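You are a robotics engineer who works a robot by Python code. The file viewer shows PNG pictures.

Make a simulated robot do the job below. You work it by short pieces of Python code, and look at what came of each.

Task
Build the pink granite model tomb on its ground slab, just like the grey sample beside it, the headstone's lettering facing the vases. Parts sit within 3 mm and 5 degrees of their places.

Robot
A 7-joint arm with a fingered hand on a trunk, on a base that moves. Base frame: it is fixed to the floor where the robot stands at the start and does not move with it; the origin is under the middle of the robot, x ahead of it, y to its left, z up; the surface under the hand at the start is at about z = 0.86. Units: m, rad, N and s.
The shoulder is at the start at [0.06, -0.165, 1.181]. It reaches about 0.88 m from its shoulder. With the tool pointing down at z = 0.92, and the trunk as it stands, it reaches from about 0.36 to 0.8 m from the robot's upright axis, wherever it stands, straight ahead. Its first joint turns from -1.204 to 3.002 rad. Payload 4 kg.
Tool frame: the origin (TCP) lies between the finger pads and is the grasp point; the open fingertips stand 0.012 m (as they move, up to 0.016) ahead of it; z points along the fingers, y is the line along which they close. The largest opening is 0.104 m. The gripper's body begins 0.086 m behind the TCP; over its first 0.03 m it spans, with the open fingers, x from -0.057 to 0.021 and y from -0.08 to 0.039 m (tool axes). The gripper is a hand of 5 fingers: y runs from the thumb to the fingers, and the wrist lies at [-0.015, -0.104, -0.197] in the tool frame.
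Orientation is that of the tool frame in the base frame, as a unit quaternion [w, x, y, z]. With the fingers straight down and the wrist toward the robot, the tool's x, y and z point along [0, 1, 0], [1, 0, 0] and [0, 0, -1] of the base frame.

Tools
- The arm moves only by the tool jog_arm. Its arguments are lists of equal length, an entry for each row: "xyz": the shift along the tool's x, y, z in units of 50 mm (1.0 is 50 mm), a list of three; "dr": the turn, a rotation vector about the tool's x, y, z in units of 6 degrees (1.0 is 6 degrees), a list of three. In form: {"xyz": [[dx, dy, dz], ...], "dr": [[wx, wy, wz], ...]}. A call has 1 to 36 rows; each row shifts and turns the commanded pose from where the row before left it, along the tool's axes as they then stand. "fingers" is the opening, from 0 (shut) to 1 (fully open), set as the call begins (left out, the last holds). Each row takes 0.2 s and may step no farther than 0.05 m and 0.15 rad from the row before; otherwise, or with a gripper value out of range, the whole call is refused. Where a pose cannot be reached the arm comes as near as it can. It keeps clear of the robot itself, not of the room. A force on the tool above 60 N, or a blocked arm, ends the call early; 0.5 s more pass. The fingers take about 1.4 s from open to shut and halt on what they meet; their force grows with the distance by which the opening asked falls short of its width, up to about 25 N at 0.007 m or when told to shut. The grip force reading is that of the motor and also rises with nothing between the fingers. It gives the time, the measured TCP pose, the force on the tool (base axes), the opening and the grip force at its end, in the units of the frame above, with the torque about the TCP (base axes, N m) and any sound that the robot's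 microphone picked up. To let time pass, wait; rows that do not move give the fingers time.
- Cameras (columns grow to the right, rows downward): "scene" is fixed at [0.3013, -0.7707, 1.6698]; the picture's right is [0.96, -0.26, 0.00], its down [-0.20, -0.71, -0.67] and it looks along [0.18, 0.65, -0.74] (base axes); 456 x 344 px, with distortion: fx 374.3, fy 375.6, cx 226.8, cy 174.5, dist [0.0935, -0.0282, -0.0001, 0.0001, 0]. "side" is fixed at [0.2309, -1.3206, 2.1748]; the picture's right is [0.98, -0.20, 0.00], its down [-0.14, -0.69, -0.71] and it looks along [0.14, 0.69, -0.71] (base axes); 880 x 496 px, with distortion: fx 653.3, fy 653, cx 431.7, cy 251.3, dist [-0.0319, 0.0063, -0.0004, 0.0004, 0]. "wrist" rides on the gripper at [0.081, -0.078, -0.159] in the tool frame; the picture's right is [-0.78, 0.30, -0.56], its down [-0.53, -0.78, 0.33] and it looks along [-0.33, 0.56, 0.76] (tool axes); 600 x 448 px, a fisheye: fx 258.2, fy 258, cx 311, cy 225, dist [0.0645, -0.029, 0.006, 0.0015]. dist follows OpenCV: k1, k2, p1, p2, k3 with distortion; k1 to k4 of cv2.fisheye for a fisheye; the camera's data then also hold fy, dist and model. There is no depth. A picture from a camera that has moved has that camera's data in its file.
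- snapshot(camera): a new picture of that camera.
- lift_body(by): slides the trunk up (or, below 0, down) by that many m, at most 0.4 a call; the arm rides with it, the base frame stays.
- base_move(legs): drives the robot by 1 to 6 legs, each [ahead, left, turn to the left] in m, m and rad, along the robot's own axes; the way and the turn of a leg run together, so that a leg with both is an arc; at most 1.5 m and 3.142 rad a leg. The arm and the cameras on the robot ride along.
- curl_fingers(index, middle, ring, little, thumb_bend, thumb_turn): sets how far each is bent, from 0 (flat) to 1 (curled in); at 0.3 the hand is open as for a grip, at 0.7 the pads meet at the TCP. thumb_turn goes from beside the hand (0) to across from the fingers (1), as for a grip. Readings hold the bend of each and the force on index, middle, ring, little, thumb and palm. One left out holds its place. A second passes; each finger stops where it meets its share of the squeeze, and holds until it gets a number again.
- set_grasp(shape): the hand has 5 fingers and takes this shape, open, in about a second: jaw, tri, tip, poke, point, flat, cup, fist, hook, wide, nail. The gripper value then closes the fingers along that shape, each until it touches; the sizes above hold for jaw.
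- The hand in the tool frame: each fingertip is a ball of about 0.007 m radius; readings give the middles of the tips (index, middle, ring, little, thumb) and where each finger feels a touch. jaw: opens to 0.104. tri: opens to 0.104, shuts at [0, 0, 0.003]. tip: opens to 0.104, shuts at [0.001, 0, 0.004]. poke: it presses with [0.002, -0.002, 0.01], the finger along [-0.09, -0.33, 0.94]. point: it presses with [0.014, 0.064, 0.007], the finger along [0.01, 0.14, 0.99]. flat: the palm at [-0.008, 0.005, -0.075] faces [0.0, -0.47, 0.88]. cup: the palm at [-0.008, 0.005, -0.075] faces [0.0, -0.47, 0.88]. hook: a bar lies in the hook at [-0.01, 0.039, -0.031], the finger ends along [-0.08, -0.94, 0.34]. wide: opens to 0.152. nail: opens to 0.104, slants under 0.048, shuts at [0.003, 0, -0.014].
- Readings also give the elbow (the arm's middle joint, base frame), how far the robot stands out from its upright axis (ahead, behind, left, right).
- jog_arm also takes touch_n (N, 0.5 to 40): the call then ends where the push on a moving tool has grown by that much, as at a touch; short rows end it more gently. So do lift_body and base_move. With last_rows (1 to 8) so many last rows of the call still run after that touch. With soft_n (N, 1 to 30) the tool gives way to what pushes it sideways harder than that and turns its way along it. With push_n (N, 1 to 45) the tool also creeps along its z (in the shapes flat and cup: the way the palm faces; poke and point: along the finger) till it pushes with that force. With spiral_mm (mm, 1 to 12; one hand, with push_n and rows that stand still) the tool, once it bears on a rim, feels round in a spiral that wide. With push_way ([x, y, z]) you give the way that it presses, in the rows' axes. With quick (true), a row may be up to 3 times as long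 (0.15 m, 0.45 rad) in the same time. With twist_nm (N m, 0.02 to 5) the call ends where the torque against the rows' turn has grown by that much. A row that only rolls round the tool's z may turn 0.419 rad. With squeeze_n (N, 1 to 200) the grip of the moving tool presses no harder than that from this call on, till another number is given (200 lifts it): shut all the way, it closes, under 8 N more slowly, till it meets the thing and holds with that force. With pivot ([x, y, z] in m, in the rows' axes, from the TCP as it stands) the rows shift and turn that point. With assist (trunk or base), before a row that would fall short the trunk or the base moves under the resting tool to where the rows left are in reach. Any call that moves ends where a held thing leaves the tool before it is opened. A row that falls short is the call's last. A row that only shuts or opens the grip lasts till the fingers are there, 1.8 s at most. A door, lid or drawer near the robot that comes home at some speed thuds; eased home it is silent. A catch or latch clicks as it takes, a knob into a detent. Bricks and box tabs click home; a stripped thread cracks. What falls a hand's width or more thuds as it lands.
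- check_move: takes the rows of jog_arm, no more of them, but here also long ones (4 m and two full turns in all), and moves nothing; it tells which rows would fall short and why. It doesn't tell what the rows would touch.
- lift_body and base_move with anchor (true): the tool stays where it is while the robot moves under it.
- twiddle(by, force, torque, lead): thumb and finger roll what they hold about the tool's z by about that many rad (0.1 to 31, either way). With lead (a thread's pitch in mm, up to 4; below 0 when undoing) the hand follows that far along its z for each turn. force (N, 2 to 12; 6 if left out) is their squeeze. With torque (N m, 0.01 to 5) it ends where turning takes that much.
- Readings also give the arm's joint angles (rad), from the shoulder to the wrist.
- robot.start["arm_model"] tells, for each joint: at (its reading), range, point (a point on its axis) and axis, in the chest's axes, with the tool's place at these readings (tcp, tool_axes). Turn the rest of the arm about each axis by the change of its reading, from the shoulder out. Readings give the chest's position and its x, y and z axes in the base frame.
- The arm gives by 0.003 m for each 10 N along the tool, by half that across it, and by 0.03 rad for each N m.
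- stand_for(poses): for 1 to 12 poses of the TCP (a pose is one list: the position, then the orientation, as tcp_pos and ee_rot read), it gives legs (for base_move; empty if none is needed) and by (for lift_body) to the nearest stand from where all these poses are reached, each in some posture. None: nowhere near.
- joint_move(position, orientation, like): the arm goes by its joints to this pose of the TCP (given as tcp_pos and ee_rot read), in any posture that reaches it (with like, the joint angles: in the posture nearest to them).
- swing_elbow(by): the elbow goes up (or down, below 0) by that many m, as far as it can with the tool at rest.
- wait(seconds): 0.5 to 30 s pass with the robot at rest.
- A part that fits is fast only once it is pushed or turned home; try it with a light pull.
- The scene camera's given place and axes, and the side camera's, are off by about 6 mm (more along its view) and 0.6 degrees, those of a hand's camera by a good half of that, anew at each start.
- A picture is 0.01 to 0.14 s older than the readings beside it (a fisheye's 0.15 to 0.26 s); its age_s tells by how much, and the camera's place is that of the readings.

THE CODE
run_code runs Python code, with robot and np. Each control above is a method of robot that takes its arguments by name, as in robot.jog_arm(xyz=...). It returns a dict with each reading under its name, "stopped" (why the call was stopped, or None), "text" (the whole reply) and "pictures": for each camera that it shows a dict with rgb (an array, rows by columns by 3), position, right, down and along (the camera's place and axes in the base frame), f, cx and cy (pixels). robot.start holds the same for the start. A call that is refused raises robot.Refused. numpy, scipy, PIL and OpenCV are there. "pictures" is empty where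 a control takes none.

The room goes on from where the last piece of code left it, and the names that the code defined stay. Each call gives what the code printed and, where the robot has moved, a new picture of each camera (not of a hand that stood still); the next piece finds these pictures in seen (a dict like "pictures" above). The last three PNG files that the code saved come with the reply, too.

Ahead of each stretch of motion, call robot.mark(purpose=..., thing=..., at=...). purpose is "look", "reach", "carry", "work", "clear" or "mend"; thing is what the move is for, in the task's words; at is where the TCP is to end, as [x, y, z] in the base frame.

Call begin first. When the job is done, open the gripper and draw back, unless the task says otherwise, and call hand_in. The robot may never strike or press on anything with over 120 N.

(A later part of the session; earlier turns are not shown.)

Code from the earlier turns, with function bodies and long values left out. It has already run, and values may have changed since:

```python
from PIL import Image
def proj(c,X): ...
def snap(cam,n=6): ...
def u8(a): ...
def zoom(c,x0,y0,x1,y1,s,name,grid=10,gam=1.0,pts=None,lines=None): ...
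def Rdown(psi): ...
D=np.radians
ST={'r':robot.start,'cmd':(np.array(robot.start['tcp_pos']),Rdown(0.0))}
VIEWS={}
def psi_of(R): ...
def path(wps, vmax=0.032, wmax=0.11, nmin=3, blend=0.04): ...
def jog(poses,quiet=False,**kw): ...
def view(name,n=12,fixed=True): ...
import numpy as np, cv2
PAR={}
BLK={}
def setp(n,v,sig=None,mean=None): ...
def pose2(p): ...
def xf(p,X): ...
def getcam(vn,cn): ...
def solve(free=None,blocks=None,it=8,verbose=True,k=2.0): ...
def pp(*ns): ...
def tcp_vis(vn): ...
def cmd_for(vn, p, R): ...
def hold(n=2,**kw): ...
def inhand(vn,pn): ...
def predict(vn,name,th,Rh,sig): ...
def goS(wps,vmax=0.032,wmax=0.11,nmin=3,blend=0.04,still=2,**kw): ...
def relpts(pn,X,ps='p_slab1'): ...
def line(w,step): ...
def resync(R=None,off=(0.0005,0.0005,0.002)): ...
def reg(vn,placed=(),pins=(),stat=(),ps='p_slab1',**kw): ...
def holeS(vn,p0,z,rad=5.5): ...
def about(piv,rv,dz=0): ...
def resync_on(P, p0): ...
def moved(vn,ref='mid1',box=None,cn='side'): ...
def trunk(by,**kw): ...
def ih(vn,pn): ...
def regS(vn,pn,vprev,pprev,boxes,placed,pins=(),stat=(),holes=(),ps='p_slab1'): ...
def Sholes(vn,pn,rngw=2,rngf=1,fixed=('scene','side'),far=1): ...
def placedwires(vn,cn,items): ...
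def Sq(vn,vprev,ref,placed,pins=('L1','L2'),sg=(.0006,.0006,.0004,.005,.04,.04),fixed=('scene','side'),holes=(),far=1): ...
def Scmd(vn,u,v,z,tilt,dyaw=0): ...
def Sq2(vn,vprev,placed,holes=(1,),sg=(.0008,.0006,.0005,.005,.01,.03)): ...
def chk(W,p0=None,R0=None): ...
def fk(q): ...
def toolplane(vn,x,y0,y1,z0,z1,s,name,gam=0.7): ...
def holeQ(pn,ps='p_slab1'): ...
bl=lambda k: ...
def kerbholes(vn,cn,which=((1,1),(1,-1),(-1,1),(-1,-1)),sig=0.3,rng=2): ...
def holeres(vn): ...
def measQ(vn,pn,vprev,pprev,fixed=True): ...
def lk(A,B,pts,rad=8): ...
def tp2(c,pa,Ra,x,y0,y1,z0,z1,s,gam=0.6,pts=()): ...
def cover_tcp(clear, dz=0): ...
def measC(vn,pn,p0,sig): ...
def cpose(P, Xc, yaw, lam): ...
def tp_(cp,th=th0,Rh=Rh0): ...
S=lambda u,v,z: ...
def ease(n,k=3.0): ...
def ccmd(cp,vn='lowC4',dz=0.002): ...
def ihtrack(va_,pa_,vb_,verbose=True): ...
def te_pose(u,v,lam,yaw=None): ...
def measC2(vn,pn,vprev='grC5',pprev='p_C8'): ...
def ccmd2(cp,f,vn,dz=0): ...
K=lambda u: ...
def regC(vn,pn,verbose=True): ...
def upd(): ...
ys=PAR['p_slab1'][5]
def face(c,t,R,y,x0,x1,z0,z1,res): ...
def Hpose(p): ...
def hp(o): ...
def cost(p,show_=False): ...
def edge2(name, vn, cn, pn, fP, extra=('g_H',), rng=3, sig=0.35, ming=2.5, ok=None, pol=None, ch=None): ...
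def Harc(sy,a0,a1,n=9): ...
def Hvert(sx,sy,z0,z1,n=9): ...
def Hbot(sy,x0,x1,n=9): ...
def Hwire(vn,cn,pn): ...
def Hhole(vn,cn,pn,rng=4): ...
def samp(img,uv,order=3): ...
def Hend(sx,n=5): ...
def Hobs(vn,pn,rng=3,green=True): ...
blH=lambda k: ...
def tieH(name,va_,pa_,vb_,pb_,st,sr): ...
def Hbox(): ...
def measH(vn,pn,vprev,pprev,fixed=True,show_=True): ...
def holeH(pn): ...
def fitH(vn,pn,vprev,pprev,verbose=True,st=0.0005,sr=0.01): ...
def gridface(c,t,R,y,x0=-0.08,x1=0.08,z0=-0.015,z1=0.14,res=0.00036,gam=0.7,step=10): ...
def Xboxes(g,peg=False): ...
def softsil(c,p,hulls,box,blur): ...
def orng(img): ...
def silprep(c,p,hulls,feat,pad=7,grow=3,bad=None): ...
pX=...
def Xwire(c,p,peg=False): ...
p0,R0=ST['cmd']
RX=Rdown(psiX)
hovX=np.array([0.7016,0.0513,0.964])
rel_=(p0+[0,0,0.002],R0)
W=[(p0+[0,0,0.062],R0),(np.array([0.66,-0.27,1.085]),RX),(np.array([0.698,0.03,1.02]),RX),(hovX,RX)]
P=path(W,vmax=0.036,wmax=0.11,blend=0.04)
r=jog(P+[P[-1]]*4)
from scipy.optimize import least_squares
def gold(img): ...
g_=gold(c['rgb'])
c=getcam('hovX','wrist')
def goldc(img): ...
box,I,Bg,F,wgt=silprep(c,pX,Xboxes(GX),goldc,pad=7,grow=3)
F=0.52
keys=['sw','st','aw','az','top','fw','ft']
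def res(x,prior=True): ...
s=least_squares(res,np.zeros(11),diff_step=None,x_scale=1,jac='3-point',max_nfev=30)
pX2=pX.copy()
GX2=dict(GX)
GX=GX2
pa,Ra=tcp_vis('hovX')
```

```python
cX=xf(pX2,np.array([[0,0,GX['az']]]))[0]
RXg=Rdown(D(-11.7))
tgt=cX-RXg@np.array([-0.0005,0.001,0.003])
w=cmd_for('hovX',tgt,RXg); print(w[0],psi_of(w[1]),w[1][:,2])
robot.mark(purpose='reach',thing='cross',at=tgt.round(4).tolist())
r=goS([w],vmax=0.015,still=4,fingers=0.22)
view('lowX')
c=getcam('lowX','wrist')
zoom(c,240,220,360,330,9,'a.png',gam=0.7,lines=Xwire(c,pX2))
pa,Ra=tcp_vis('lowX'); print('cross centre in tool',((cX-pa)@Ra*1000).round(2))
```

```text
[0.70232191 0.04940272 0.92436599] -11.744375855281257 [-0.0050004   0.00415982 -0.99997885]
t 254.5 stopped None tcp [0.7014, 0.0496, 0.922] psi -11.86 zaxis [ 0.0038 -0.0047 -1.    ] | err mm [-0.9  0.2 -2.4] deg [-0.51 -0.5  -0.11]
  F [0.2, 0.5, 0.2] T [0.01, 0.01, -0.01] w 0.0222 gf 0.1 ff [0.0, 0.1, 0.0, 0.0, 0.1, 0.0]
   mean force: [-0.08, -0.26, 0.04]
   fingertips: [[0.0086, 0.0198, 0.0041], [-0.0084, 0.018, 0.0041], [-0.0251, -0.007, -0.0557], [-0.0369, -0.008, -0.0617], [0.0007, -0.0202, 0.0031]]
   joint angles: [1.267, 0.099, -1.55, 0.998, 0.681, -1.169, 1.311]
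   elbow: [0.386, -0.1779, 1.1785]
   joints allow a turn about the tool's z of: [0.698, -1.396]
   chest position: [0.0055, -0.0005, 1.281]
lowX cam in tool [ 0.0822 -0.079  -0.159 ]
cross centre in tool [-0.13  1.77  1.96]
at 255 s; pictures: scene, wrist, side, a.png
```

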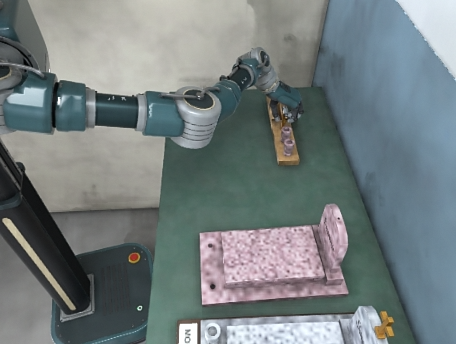

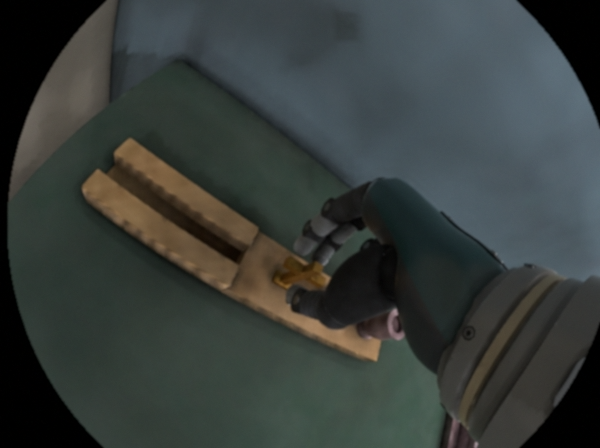

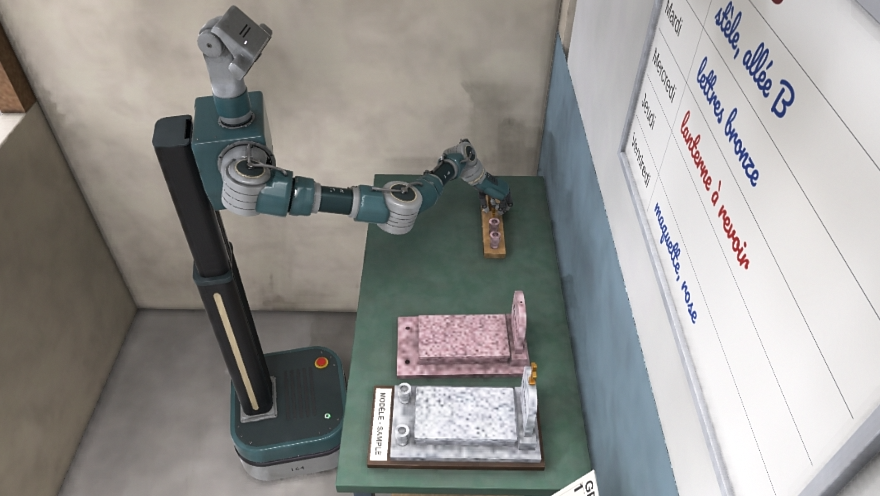

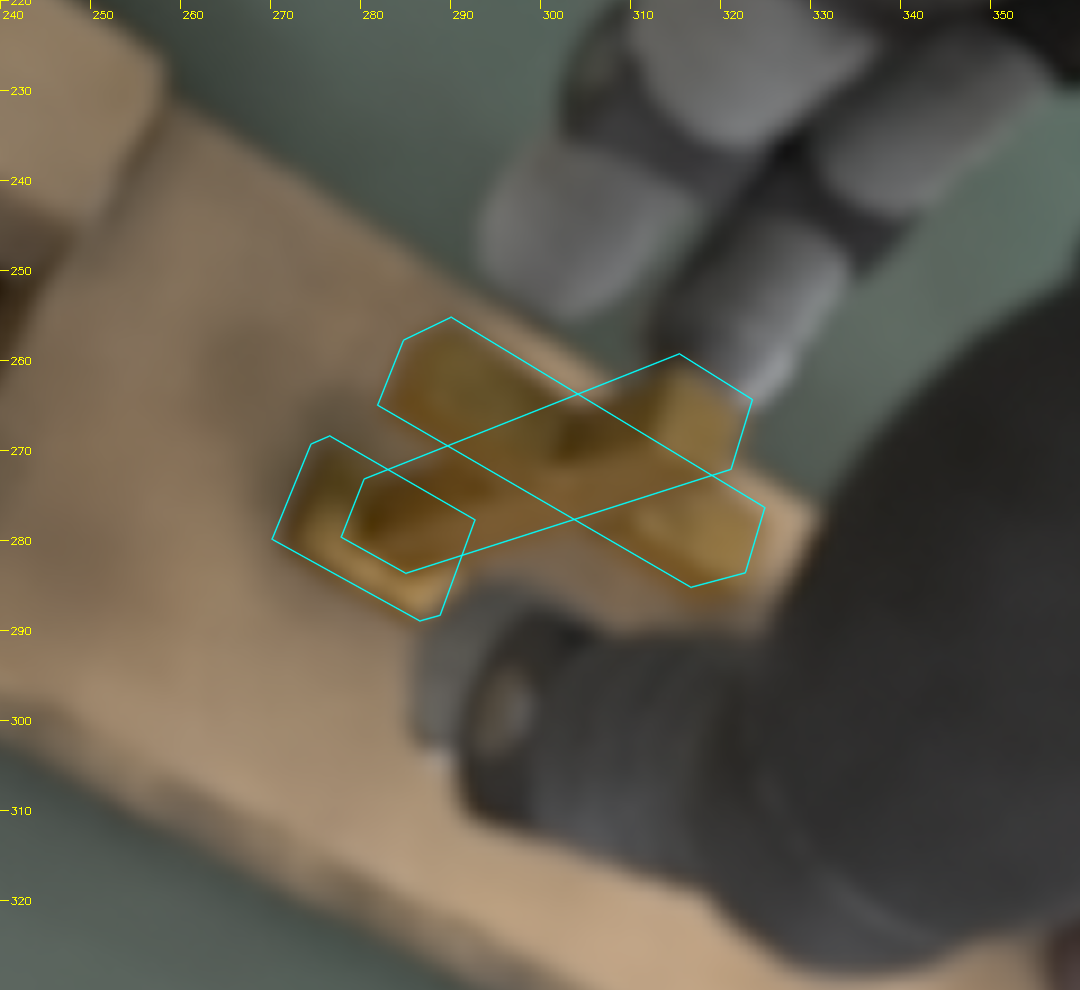

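```python
r=hold(5,fingers=0.0,squeeze_n=15)
print(r['text'])
view('grX')
c=getcam('grX','wrist')
zoom(c,240,220,360,330,9,'a.png',gam=0.7,lines=Xwire(c,pX2))
```

```text
t 256.8 stopped None tcp [0.7016, 0.0496, 0.9218] psi -11.86 zaxis [ 0.0038 -0.0047 -1.    ] | err mm [-0.7  0.2 -2.6] deg [-0.51 -0.5  -0.11]
  F [0.6, 0.4, 0.3] T [-0.01, -0.04, 0.0] w 0.0017 gf 15.1 ff [6.6, 8.3, 0.0, 0.0, 14.6, 0.1]
   mean force: [0.28, -0.15, 0.32]
   fingertips: [[0.009, 0.0082, 0.004], [-0.0077, 0.0073, 0.0042], [-0.0249, -0.0061, -0.0642], [-0.0362, -0.0076, -0.0706], [0.0002, -0.0095, 0.0037]]
   touch: [[0.0085, 0.0031, 0.0039], [-0.0082, 0.0022, 0.0045], -, -, [0.0007, -0.0052, 0.0032]]
   joint angles: [1.267, 0.099, -1.55, 1.0, 0.679, -1.169, 1.311]
   elbow: [0.386, -0.1779, 1.1785]
   joints allow a turn about the tool's z of: [0.698, -1.396]
   chest position: [0.0058, -0.0005, 1.281]
time_s: 256.8
tcp_pos: [0.7016, 0.0496, 0.9218]
ee_rot: [0.003, 0.776, 0.63, 0.0]
contact_force: [0.6, 0.4, 0.3]
mean force: [0.28, -0.15, 0.32]
torque: [-0.01, -0.04, 0.0]
gripper_width: 0.0017
grip_force: 15.1
shape: tri
bend: [0.69, 0.7, 1.0, 1.0, 0.68, 1.0]
finger forces: [6.6, 8.3, 0.0, 0.0, 14.6, 0.1]
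fingertips: [[0.009, 0.0082, 0.004], [-0.0077, 0.0073, 0.0042], [-0.0249, -0.0061, -0.0642], [-0.0362, -0.0076, -0.0706], [0.0002, -0.0095, 0.0037]]
touch: [[0.0085, 0.0031, 0.0039], [-0.0082, 0.0022, 0.0045], -, -, [0.0007, -0.0052, 0.0032]]
joint angles: [1.267, 0.099, -1.55, 1.0, 0.679, -1.169, 1.311]
elbow: [0.386, -0.1779, 1.1785]
joints allow a turn about the tool's z of: [0.698, -1.396]
trunk travel left (down, up): [-0.777, 0.133]
robot x, y, heading: [0.0005, 0.0021, 0.002]
stands out: [0.747, 0.24, 0.24, 0.249]
chest position: [0.0058, -0.0005, 1.281]
chest axes: [[1.0, 0.0, -0.0036], [0.0, 1.0, 0.001], [0.0036, -0.001, 1.0]]
grX cam in tool [ 0.0822 -0.0792 -0.159 ]
at 257 s; pictures: scene, wrist, side, a.png
```

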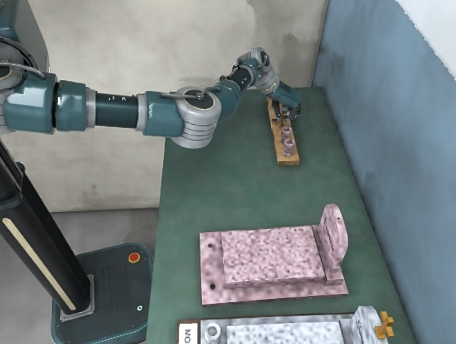

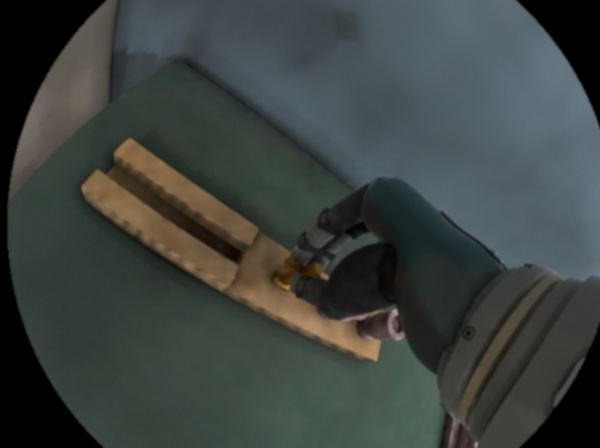

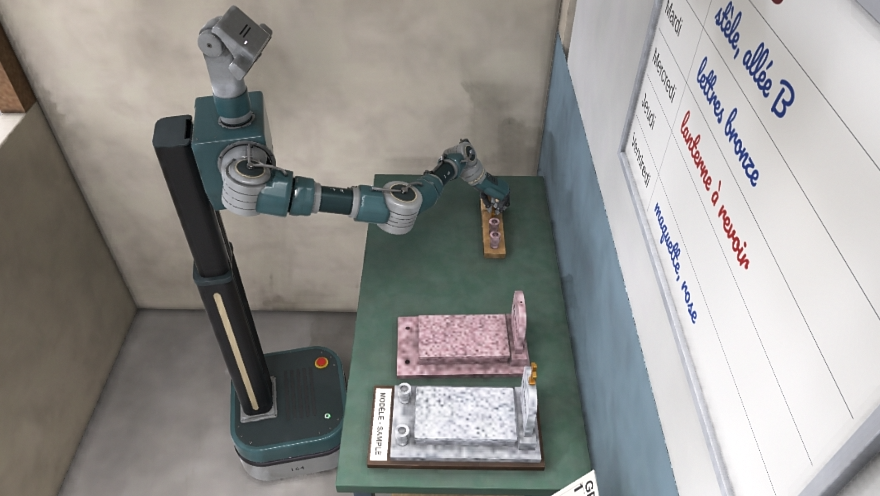

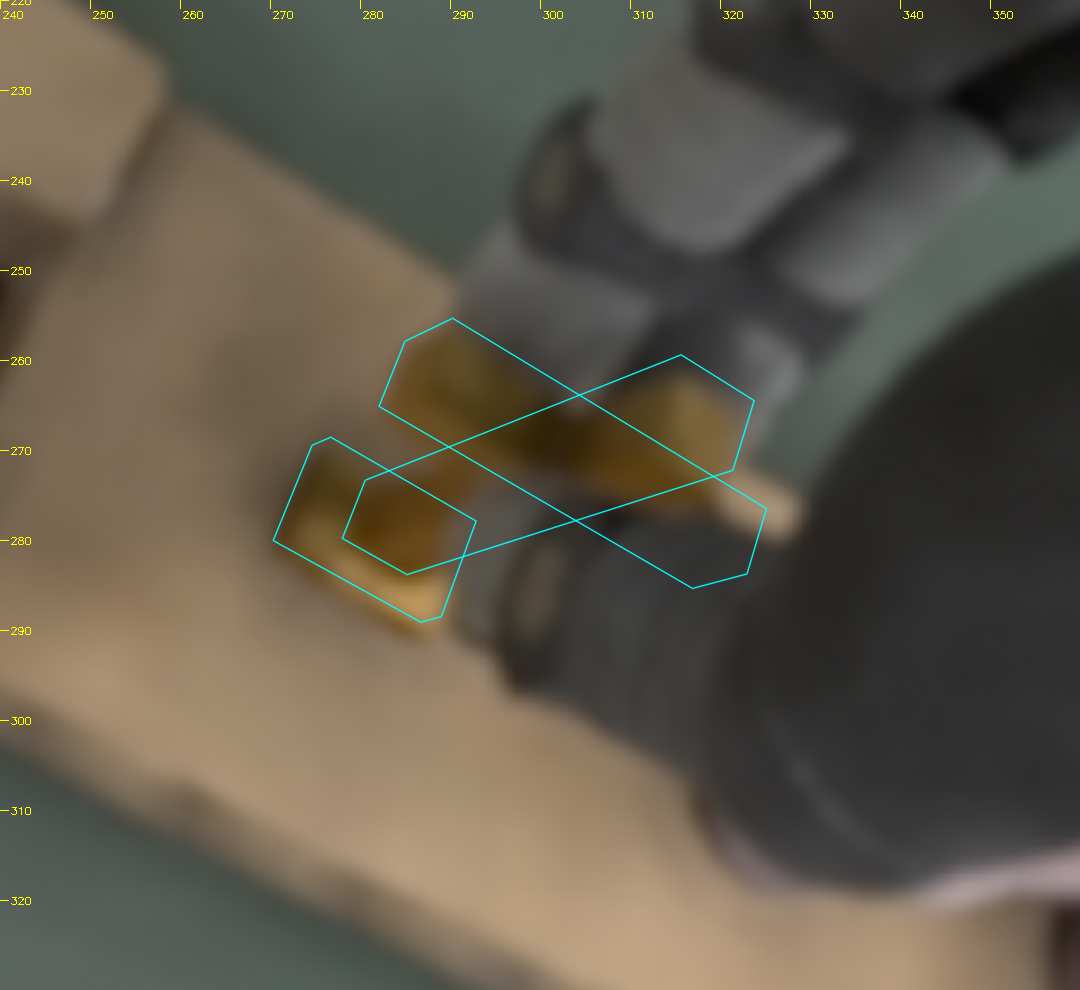

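```python
def fitXs(vn,p0,peg=False,bad=None,free=(0,1,5),sig=(2,2,0.7,2,2,3),keys=(),cn='wrist',blur=0.9,F=0.52):
    c=getcam(vn,cn); box,I,Bg,_,wgt=silprep(c,p0,Xboxes(GX,peg),goldc,pad=7,grow=3,bad=bad)
    free=list(free); sc=np.array([1e-3]*3+[D(1)]*3)
    def unpack(x):
        p=p0.copy(); p[free]+=x[:len(free)]*sc[free]; g=dict(GX)
        for i,k in enumerate(keys): g[k]=GX[k]+x[len(free)+i]*1e-3
        return p,g
    def res(x):
        p,g=unpack(x); a=softsil(c,p,Xboxes(g,peg),box,blur)
        return np.r_[((Bg+(F-Bg)*a-I)*wgt/0.1).ravel(), x[:len(free)]/np.array(sig)[free], x[len(free):]/1.0]
    s=least_squares(res,np.zeros(len(free)+len(keys)),jac='3-point',max_nfev=30); print(vn,s.x.round(2),round(s.cost,1)); return unpack(s.x)
c=getcam('lowX','wrist'); bad=cv2.dilate((gold(c['rgb'])<0.12).astype(np.uint8),np.ones((3,3)))>0
pl_,gl_=fitXs('lowX',pX2,bad=bad,keys=keys); print({k:round(float(v)*1000,2) for k,v in gl_.items()})
setp('p_X_low',pl_,[.01,.01,.01,.1,.1,.1]); ih('lowX','p_X_low')
thX,RhX=inhand('lowX','p_X_low'); print(thX,RhX.round(3))
hH=xf(PAR['p_H_fin'],np.array([[0,0,PAR['g_H'][2]]]))[0]; print(hH, PAR['p_H_fin'], relpts('p_H_fin',np.array([[0,0,PAR['g_H'][2]]])))
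p0,R0=ST['cmd']
RXp=Rdown(ys)
hov=hH+[0,0,0.040]-RXp@thX
w=cmd_for('lowX',hov,RXp); print(hov,w[0])
P=[(p0+[0,0,z],R0) for z in(0.003,0.008,0.015,0.025)]
cm=ST['cmd']; ST['cmd']=P[-1]
P2=path([(p0+[0,0,0.09],R0),(np.array([0.675,-0.12,1.085]),w[1]),(np.array([0.648,-0.33,1.122]),w[1]),w],vmax=0.034); ST['cmd']=cm
P=P+P2
print(len(P)); print(np.array([q[0] for q in P]).round(3)); print(chk(P))
```

```text
lowX [-0.91 -0.32 -1.16  0.    0.61  0.19  0.24 -1.43 -0.34  0.15] 123.0
{'sw': 3.82, 'st': 3.84, 'aw': 17.21, 'az': 38.09, 'ah': 4.0, 'top': 55.06, 'fw': 8.43, 'ft': 5.49, 'fh': 4.0, 'pr': 1.9, 'pl': 10.0}
inhand [-0.55  0.83 39.8 ] [ 0.91 -0.12 -0.18]
[-0.00054673  0.00082617  0.0397996 ] [[ 1.     0.016 -0.002]
 [ 0.016 -1.     0.003]
 [-0.002 -0.003 -1.   ]]
[ 0.6363014  -0.39526255  1.0327457 ] [ 6.36335715e-01 -3.95247230e-01  9.08948103e-01 -2.49788957e-04
 -1.72555451e-04  1.38620882e+00] [[0.1312     0.0002     0.15549761]]
[ 0.63558961 -0.39457348  1.1125453 ] [ 0.63731092 -0.3964994   1.11519527]
22
[[ 0.702  0.049  0.927]
 [ 0.702  0.049  0.932]
 [ 0.702  0.049  0.939]
 [ 0.702  0.049  0.949]
 [ 0.702  0.049  0.96 ]
 [ 0.702  0.049  0.983]
 [ 0.701  0.041  1.01 ]
 [ 0.697  0.017  1.028]
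 [ 0.692 -0.013  1.04 ]
 [ 0.687 -0.043  1.053]
 [ 0.682 -0.074  1.066]
 [ 0.678 -0.104  1.078]
 [ 0.673 -0.136  1.087]
 [ 0.669 -0.168  1.093]
 [ 0.665 -0.201  1.099]
 [ 0.66  -0.233  1.105]
 [ 0.656 -0.266  1.111]
 [ 0.652 -0.298  1.116]
 [ 0.648 -0.331  1.12 ]
 [ 0.643 -0.364  1.119]
 [ 0.639 -0.386  1.116]
 [ 0.637 -0.396  1.115]]
every row is in reach
at 257 s; pictures: scene, wrist, side
```

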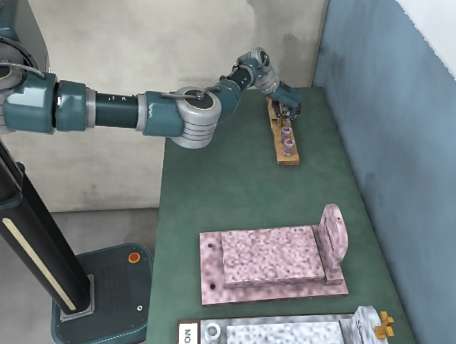

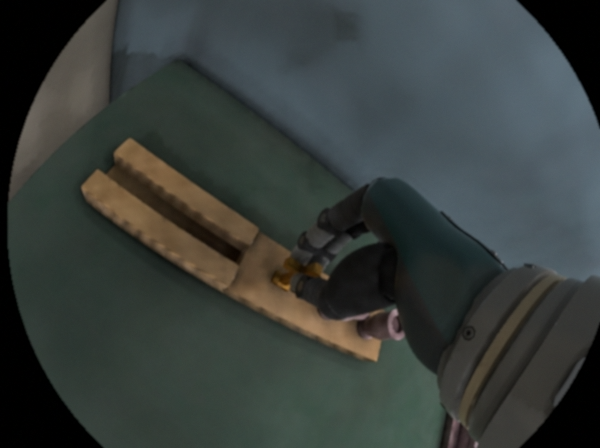

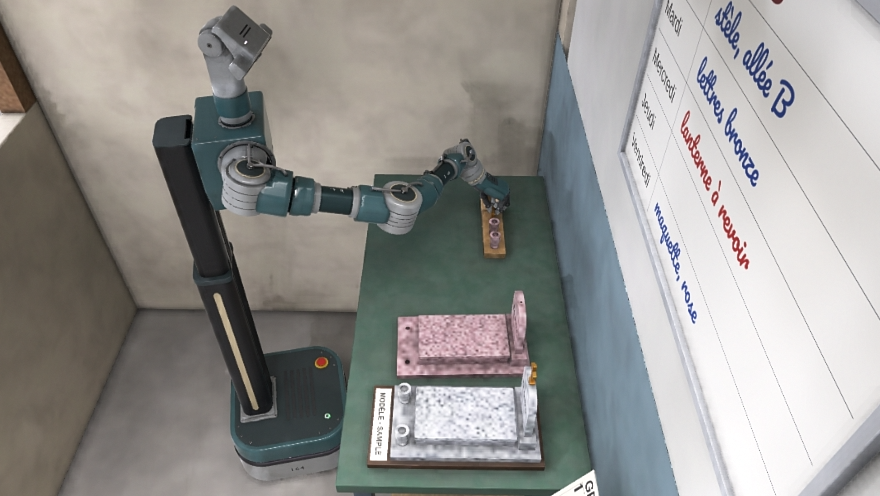

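```python
w=cmd_for('ovH',hov,RXp); print(w[0],w[1][:,2])
robot.mark(purpose='carry',thing='cross',at=(hov-[0,0,0.040]).round(4).tolist())
r=jog([(p0+[0,0,z],R0) for z in(0.003,0.008,0.013,0.018,0.023,0.028)],touch_n=7)
if not r['stopped'] and r['grip_force']>10:
    r=goS([(p0+[0,0,0.09],R0),(np.array([0.675,-0.12,1.085]),w[1]),(np.array([0.648,-0.33,1.119]),w[1]),w],vmax=0.034,still=5)
    view('ovX')
    predict('ovX','p_X_ov',thX,RhX,[.01,.01,.01,.1,.1,.1])
    c=getcam('ovX','wrist')
    zoom(c,230,220,350,330,9,'a.png',gam=0.7,lines=Xwire(c,PAR['p_X_ov'],True))
    zoom(c,230,220,350,330,9,'b.png',gam=0.7)
    c=getcam('ovX','scene'); zoom(c,310,160,390,240,12,'c.png',lines=Xwire(c,PAR['p_X_ov'],True))
```

```text
[ 0.63702373 -0.39504397  1.10914904] [-7.40155805e-04  4.83022215e-03 -9.99988060e-01]
t 258.5 stopped None tcp [0.6992, 0.0491, 0.9498] psi -11.93 zaxis [ 0.0041 -0.0018 -1.    ] | err mm [-3.1 -0.3 -2.6] deg [-0.34 -0.52 -0.18]
  F [-0.6, -0.5, -0.3] T [0.01, 0.0, -0.01] w 0.0014 gf 14.6 ff [6.3, 7.8, 0.1, 0.0, 14.5, 0.0]
   fingertips: [[0.009, 0.0082, 0.004], [-0.0081, 0.0063, 0.0045], [-0.0261, -0.0054, -0.0666], [-0.0373, -0.0058, -0.0704], [0.0012, -0.0103, 0.0028]]
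   touch: [[0.0088, 0.003, 0.0046], [-0.0064, 0.0015, 0.0036], -, -, [0.0009, -0.0061, 0.0025]]
   joint angles: [1.3, 0.12, -1.524, 1.052, 0.698, -1.222, 1.297]
   elbow: [0.387, -0.1841, 1.1922]
   joints allow a turn about the tool's z of: [0.698, -1.571]
   chest position: [0.0056, -0.0007, 1.281]
t 263.3 stopped None tcp [0.636, -0.3942, 1.108] psi -10.30 zaxis [ 3.0e-04  2.8e-03 -1.0e+00] | err mm [-1.   0.8 -1.1] deg [-0.12 -0.06  0.19]
  F [0.8, -0.1, -0.8] T [0.03, 0.0, 0.0] w 0.0007 gf 15.3 ff [6.5, 8.3, 0.0, 0.0, 14.9, 0.0]
   mean force: [0.15, -0.16, -0.54]
   fingertips: [[0.009, 0.0082, 0.004], [-0.009, 0.0068, 0.0036], [-0.0261, -0.0054, -0.0666], [-0.0373, -0.0058, -0.0704], [0.0014, -0.0098, 0.0018]]
   touch: [[0.009, 0.0025, 0.004], [-0.0067, 0.0029, 0.004], -, -, [-0.0003, -0.0046, 0.003]]
   joint angles: [1.408, 1.134, -1.276, 1.466, 1.162, -1.141, 0.546]
   elbow: [0.2194, -0.4628, 1.2648]
   joints allow a turn about the tool's z of: [2.094, -1.571]
   chest position: [0.004, -0.0054, 1.2863]
ovX cam in tool [ 0.0822 -0.0779 -0.1596]
at 263 s; pictures: scene, wrist, side, a.png, b.png, c.png
```

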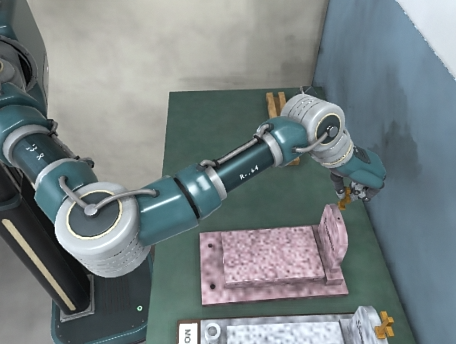

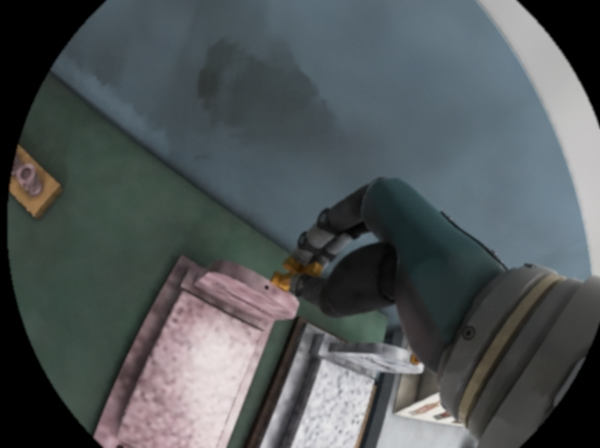

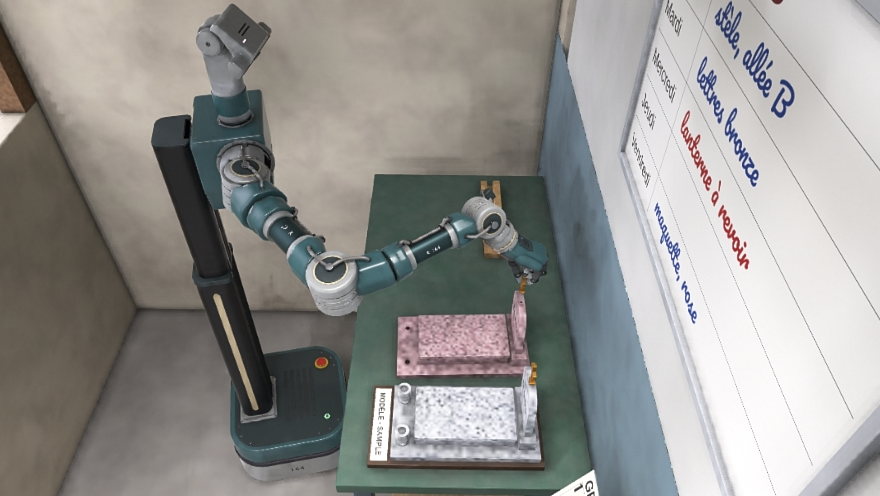

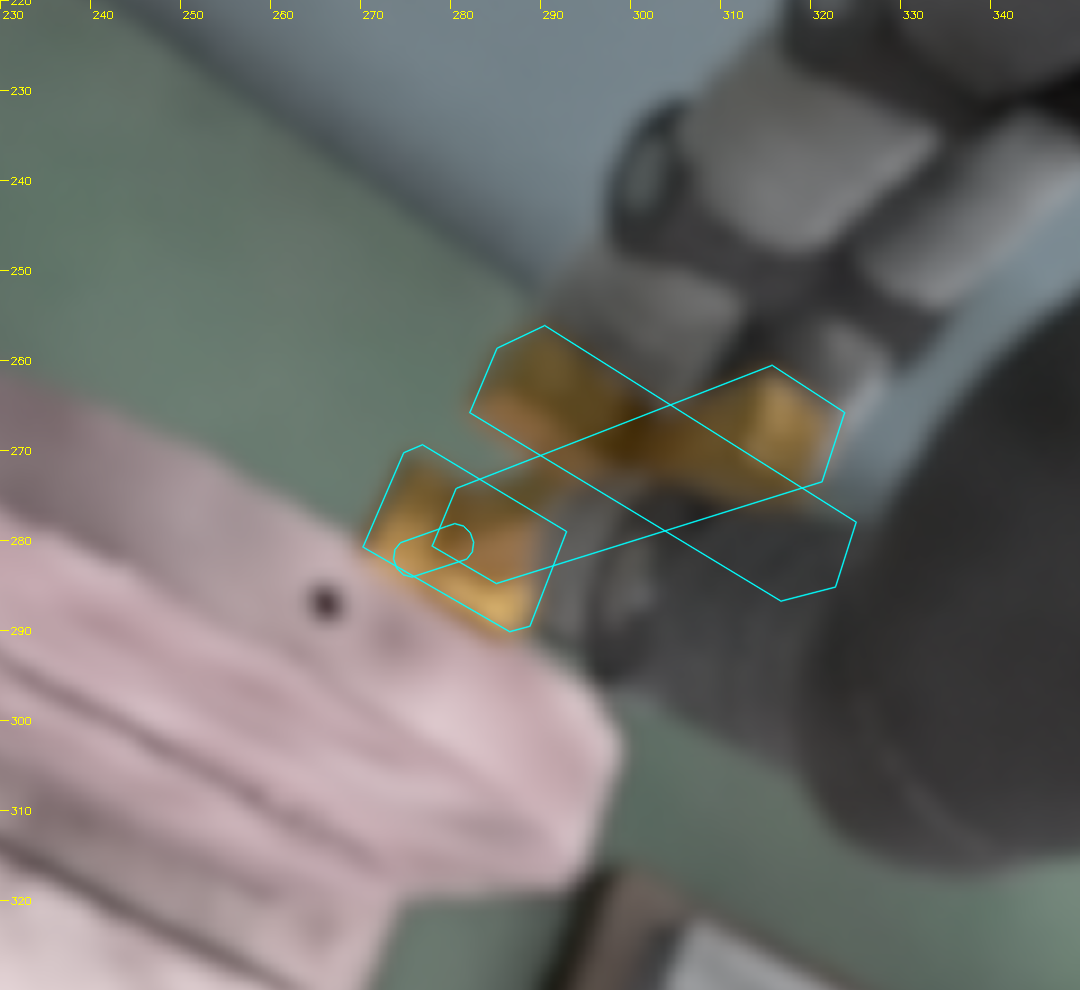

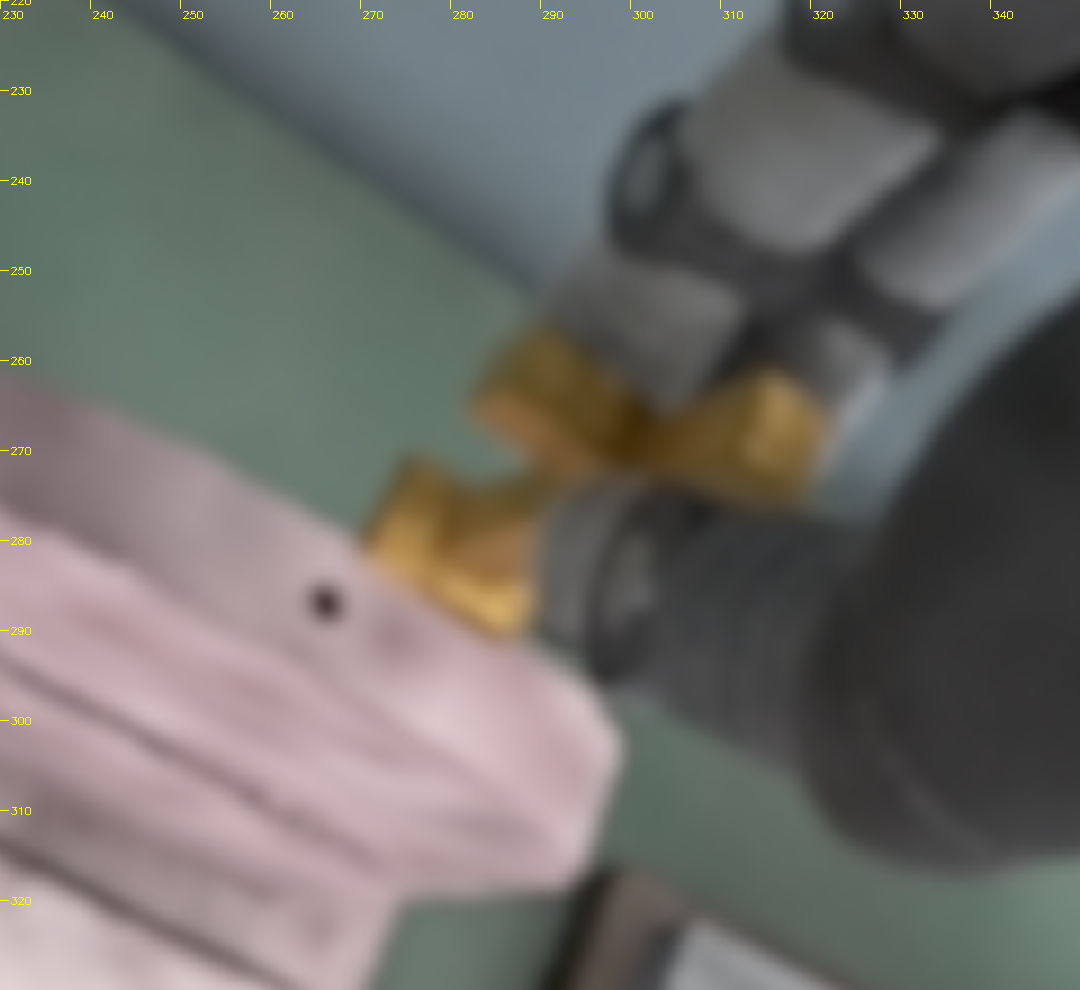

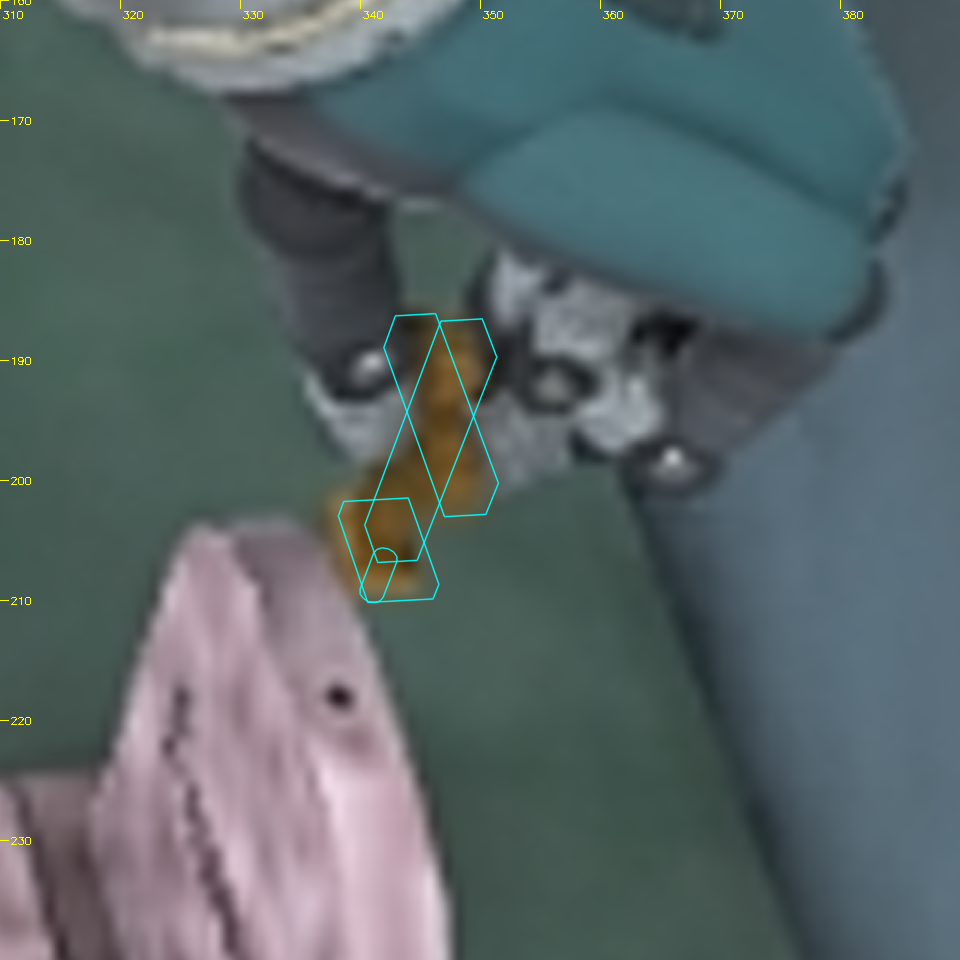

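```python
VIEWS['ovX']['scene']=snap('scene',16); VIEWS['ovX']['side']=snap('side',16)
def softpoly(q,XX,YY,w):
    ctr=q.mean(0); d=np.full(XX.shape,1e9)
    for i in range(len(q)):
        e=q[(i+1)%len(q)]-q[i]; n=np.array([-e[1],e[0]])/(np.linalg.norm(e)+1e-9); n=n*np.sign((ctr-q[i])@n+1e-12); d=np.minimum(d,(XX-q[i][0])*n[0]+(YY-q[i][1])*n[1])
    return np.clip(0.5+d/w,0,1)
def boxfaces(b):
    x0,x1,y0,y1,z0,z1=b
    return [((1,0,0),[(x1,y0,z0),(x1,y1,z0),(x1,y1,z1),(x1,y0,z1)]),((-1,0,0),[(x0,y0,z0),(x0,y1,z0),(x0,y1,z1),(x0,y0,z1)]),((0,1,0),[(x0,y1,z0),(x1,y1,z0),(x1,y1,z1),(x0,y1,z1)]),((0,-1,0),[(x0,y0,z0),(x1,y0,z0),(x1,y0,z1),(x0,y0,z1)]),((0,0,1),[(x0,y0,z1),(x1,y0,z1),(x1,y1,z1),(x0,y1,z1)])]
XK=['sw','st','aw','az','ah','top','fw','ft','fh']
setp('g_X',np.array([0.004,0.0038,0.0173,0.038,0.004,0.055,0.0084,0.0056,0.004]),[0.0007]*9)
def XB(g):
    sw,st,aw,az,ah,top,fw,ft,fh=g
    return [(-fw,fw,-ft,ft,0,fh),(-sw,sw,-st,st,fh,az-ah),(-aw,aw,-st,st,az-ah,az+ah),(-sw,sw,-st,st,az+ah,top)]
SSF=3
def layers(c,p,B,box,blur,vis):
    x0,y0,w,h=box; XX,YY=np.meshgrid(x0+np.arange(w*SSF)/SSF,y0+np.arange(h*SSF)/SSF); L=[]
    for b,vv in zip(B,vis):
        F=boxfaces(b); A=[softpoly(proj(c,xf(p,np.array(F[k][1]))),XX,YY,1.0/SSF) for k in vv]; tot=np.clip(sum(A),0,1); sA=np.maximum(sum(A),1)
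        L=[l*(1-tot) for l in L]+[a/sA for a in A]
    return np.array([cv2.GaussianBlur(l,(0,0),blur*SSF)[::SSF,::SSF] for l in L])
def visf(c,p,B):
    t,R=pose2(p); cp=(c['position']-t)@R
    return [[k for k,(n,Q) in enumerate(boxfaces(b)) if (cp-np.mean(Q,0))@np.array(n)>0] for b in B]
def XW(c,p):
    B=XB(PAR['g_X']); return [proj(c,xf(p,np.array(boxfaces(b)[k][1]+boxfaces(b)[k][1][:1]))) for b,vv in zip(B,visf(c,p,B)) for k in vv]
FM={}
def Xblock(vn,cn,pn,blur,badpoly=(),bg=None,sig=9.0,grow=3):
    c=getcam(vn,cn); B=XB(PAR['g_X']); vis=visf(c,PAR[pn],B); q=np.vstack(XW(c,PAR[pn])); pad=8
    x0,y0=(np.floor(q.min(0))-pad).astype(int); x1,y1=np.minimum(np.ceil(q.max(0))+pad,c['rgb'].shape[1::-1]).astype(int); box=(x0,y0,x1-x0,y1-y0)
    I=c['rgb'][y0:y1,x0:x1].astype(np.float32); a=layers(c,PAR[pn],B,box,0.3,vis).sum(0); m=cv2.dilate((a>0.3).astype(np.uint8),cv2.getStructuringElement(cv2.MORPH_ELLIPSE,(2*grow+1,2*grow+1)))
    if bg is None: Bg=np.stack([cv2.inpaint(I[...,k].copy(),m,2,cv2.INPAINT_NS) for k in range(3)],-1)
    else:
        Bg=bg[y0:y1,x0:x1].astype(np.float32)
    w=m.copy()
    for Pn in badpoly:
        t=np.zeros(m.shape,np.uint8); cv2.fillPoly(t,[(np.array(Pn)-[x0,y0]).round().astype(np.int32)],1); w[t>0]=0
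    w=w>0
    def model():
        L=layers(getcam(vn,cn),PAR[pn],XB(PAR['g_X']),box,blur,vis); al=L.sum(0); A=L[:,w].T; y=(I-(1-al)[...,None]*Bg)[w]; c0=np.array([120,85,30.])
        lam=0.02; col=np.linalg.solve(A.T@A+lam*np.eye(A.shape[1]),A.T@y+lam*c0[None]); return (1-al)[...,None]*Bg+np.einsum('khw,kc->hwc',L,col)
    def f(): return ((model()-I)[w]/sig).ravel()
    BLK['edge_X_%s_%s'%(vn,cn)]=([pn,'g_X','c_'+cn]+(['d_'+vn] if cn=='wrist' else []),f); FM[(vn,cn)]=(model,I,w,box)
def Xshow(keys,file):
    rows=[]
    for k in keys:
        model,I,w,box=FM[k]; M=model(); im=np.hstack([I,M,np.where(w[...,None],128+3*(M-I),60)]); s=1100/im.shape[1]
        rows.append(cv2.resize(u8(np.clip(im,0,255)),(1100,int(im.shape[0]*s)),interpolation=cv2.INTER_CUBIC)); print(k,'rms',np.sqrt(np.mean((M-I)[w]**2)).round(2))
    Image.fromarray(np.vstack(rows)).save(file)
setp('p_X_rack',pX2,[.005,.005,.001,.005,.005,.1])
setp('p_X_low',pl_,[.005,.005,.001,.005,.005,.1])
Xblock('hovX','wrist','p_X_rack',1.0,badpoly=[[(283,296),(290,292),(305,292),(305,305),(283,305)]])
Xblock('lowX','wrist','p_X_low',1.0,badpoly=[[(286,291),(292,283),(300,283),(310,289),(310,300),(286,300)],[(323,285),(330,270),(340,270),(340,295),(320,295)]])
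solve(free=['p_X_rack','p_X_low','g_X'],blocks=lambda k:k.startswith('edge_X_'),verbose=False)
pp('g_X'); print(PAR['g_X']*1000); ih('lowX','p_X_low')
Xshow([('hovX','wrist'),('lowX','wrist')],'a.png')
c=getcam('ovX','side'); zoom(c,500,262,550,312,18,'b.png',lines=XW(c,PAR['p_X_ov']))
c=getcam('ovX','side'); zoom(c,500,262,550,312,18,'c.png')
```

```text
g_X [ 3.79  3.33 16.49 38.38  3.18 57.06  7.16  6.03  7.22] +- [0.04 0.03 0.08 0.25 0.1  0.3  0.07 0.08 0.24]
[ 3.79070525  3.32727491 16.48728236 38.3824773   3.17733817 57.06049101
  7.1624016   6.03338743  7.21639054]
inhand [ 1.31 -0.51 38.51] [ 2.57 -0.78  0.05]
('hovX', 'wrist') rms 13.62
('lowX', 'wrist') rms 10.4
at 263 s; pictures: a.png, b.png, c.png
```

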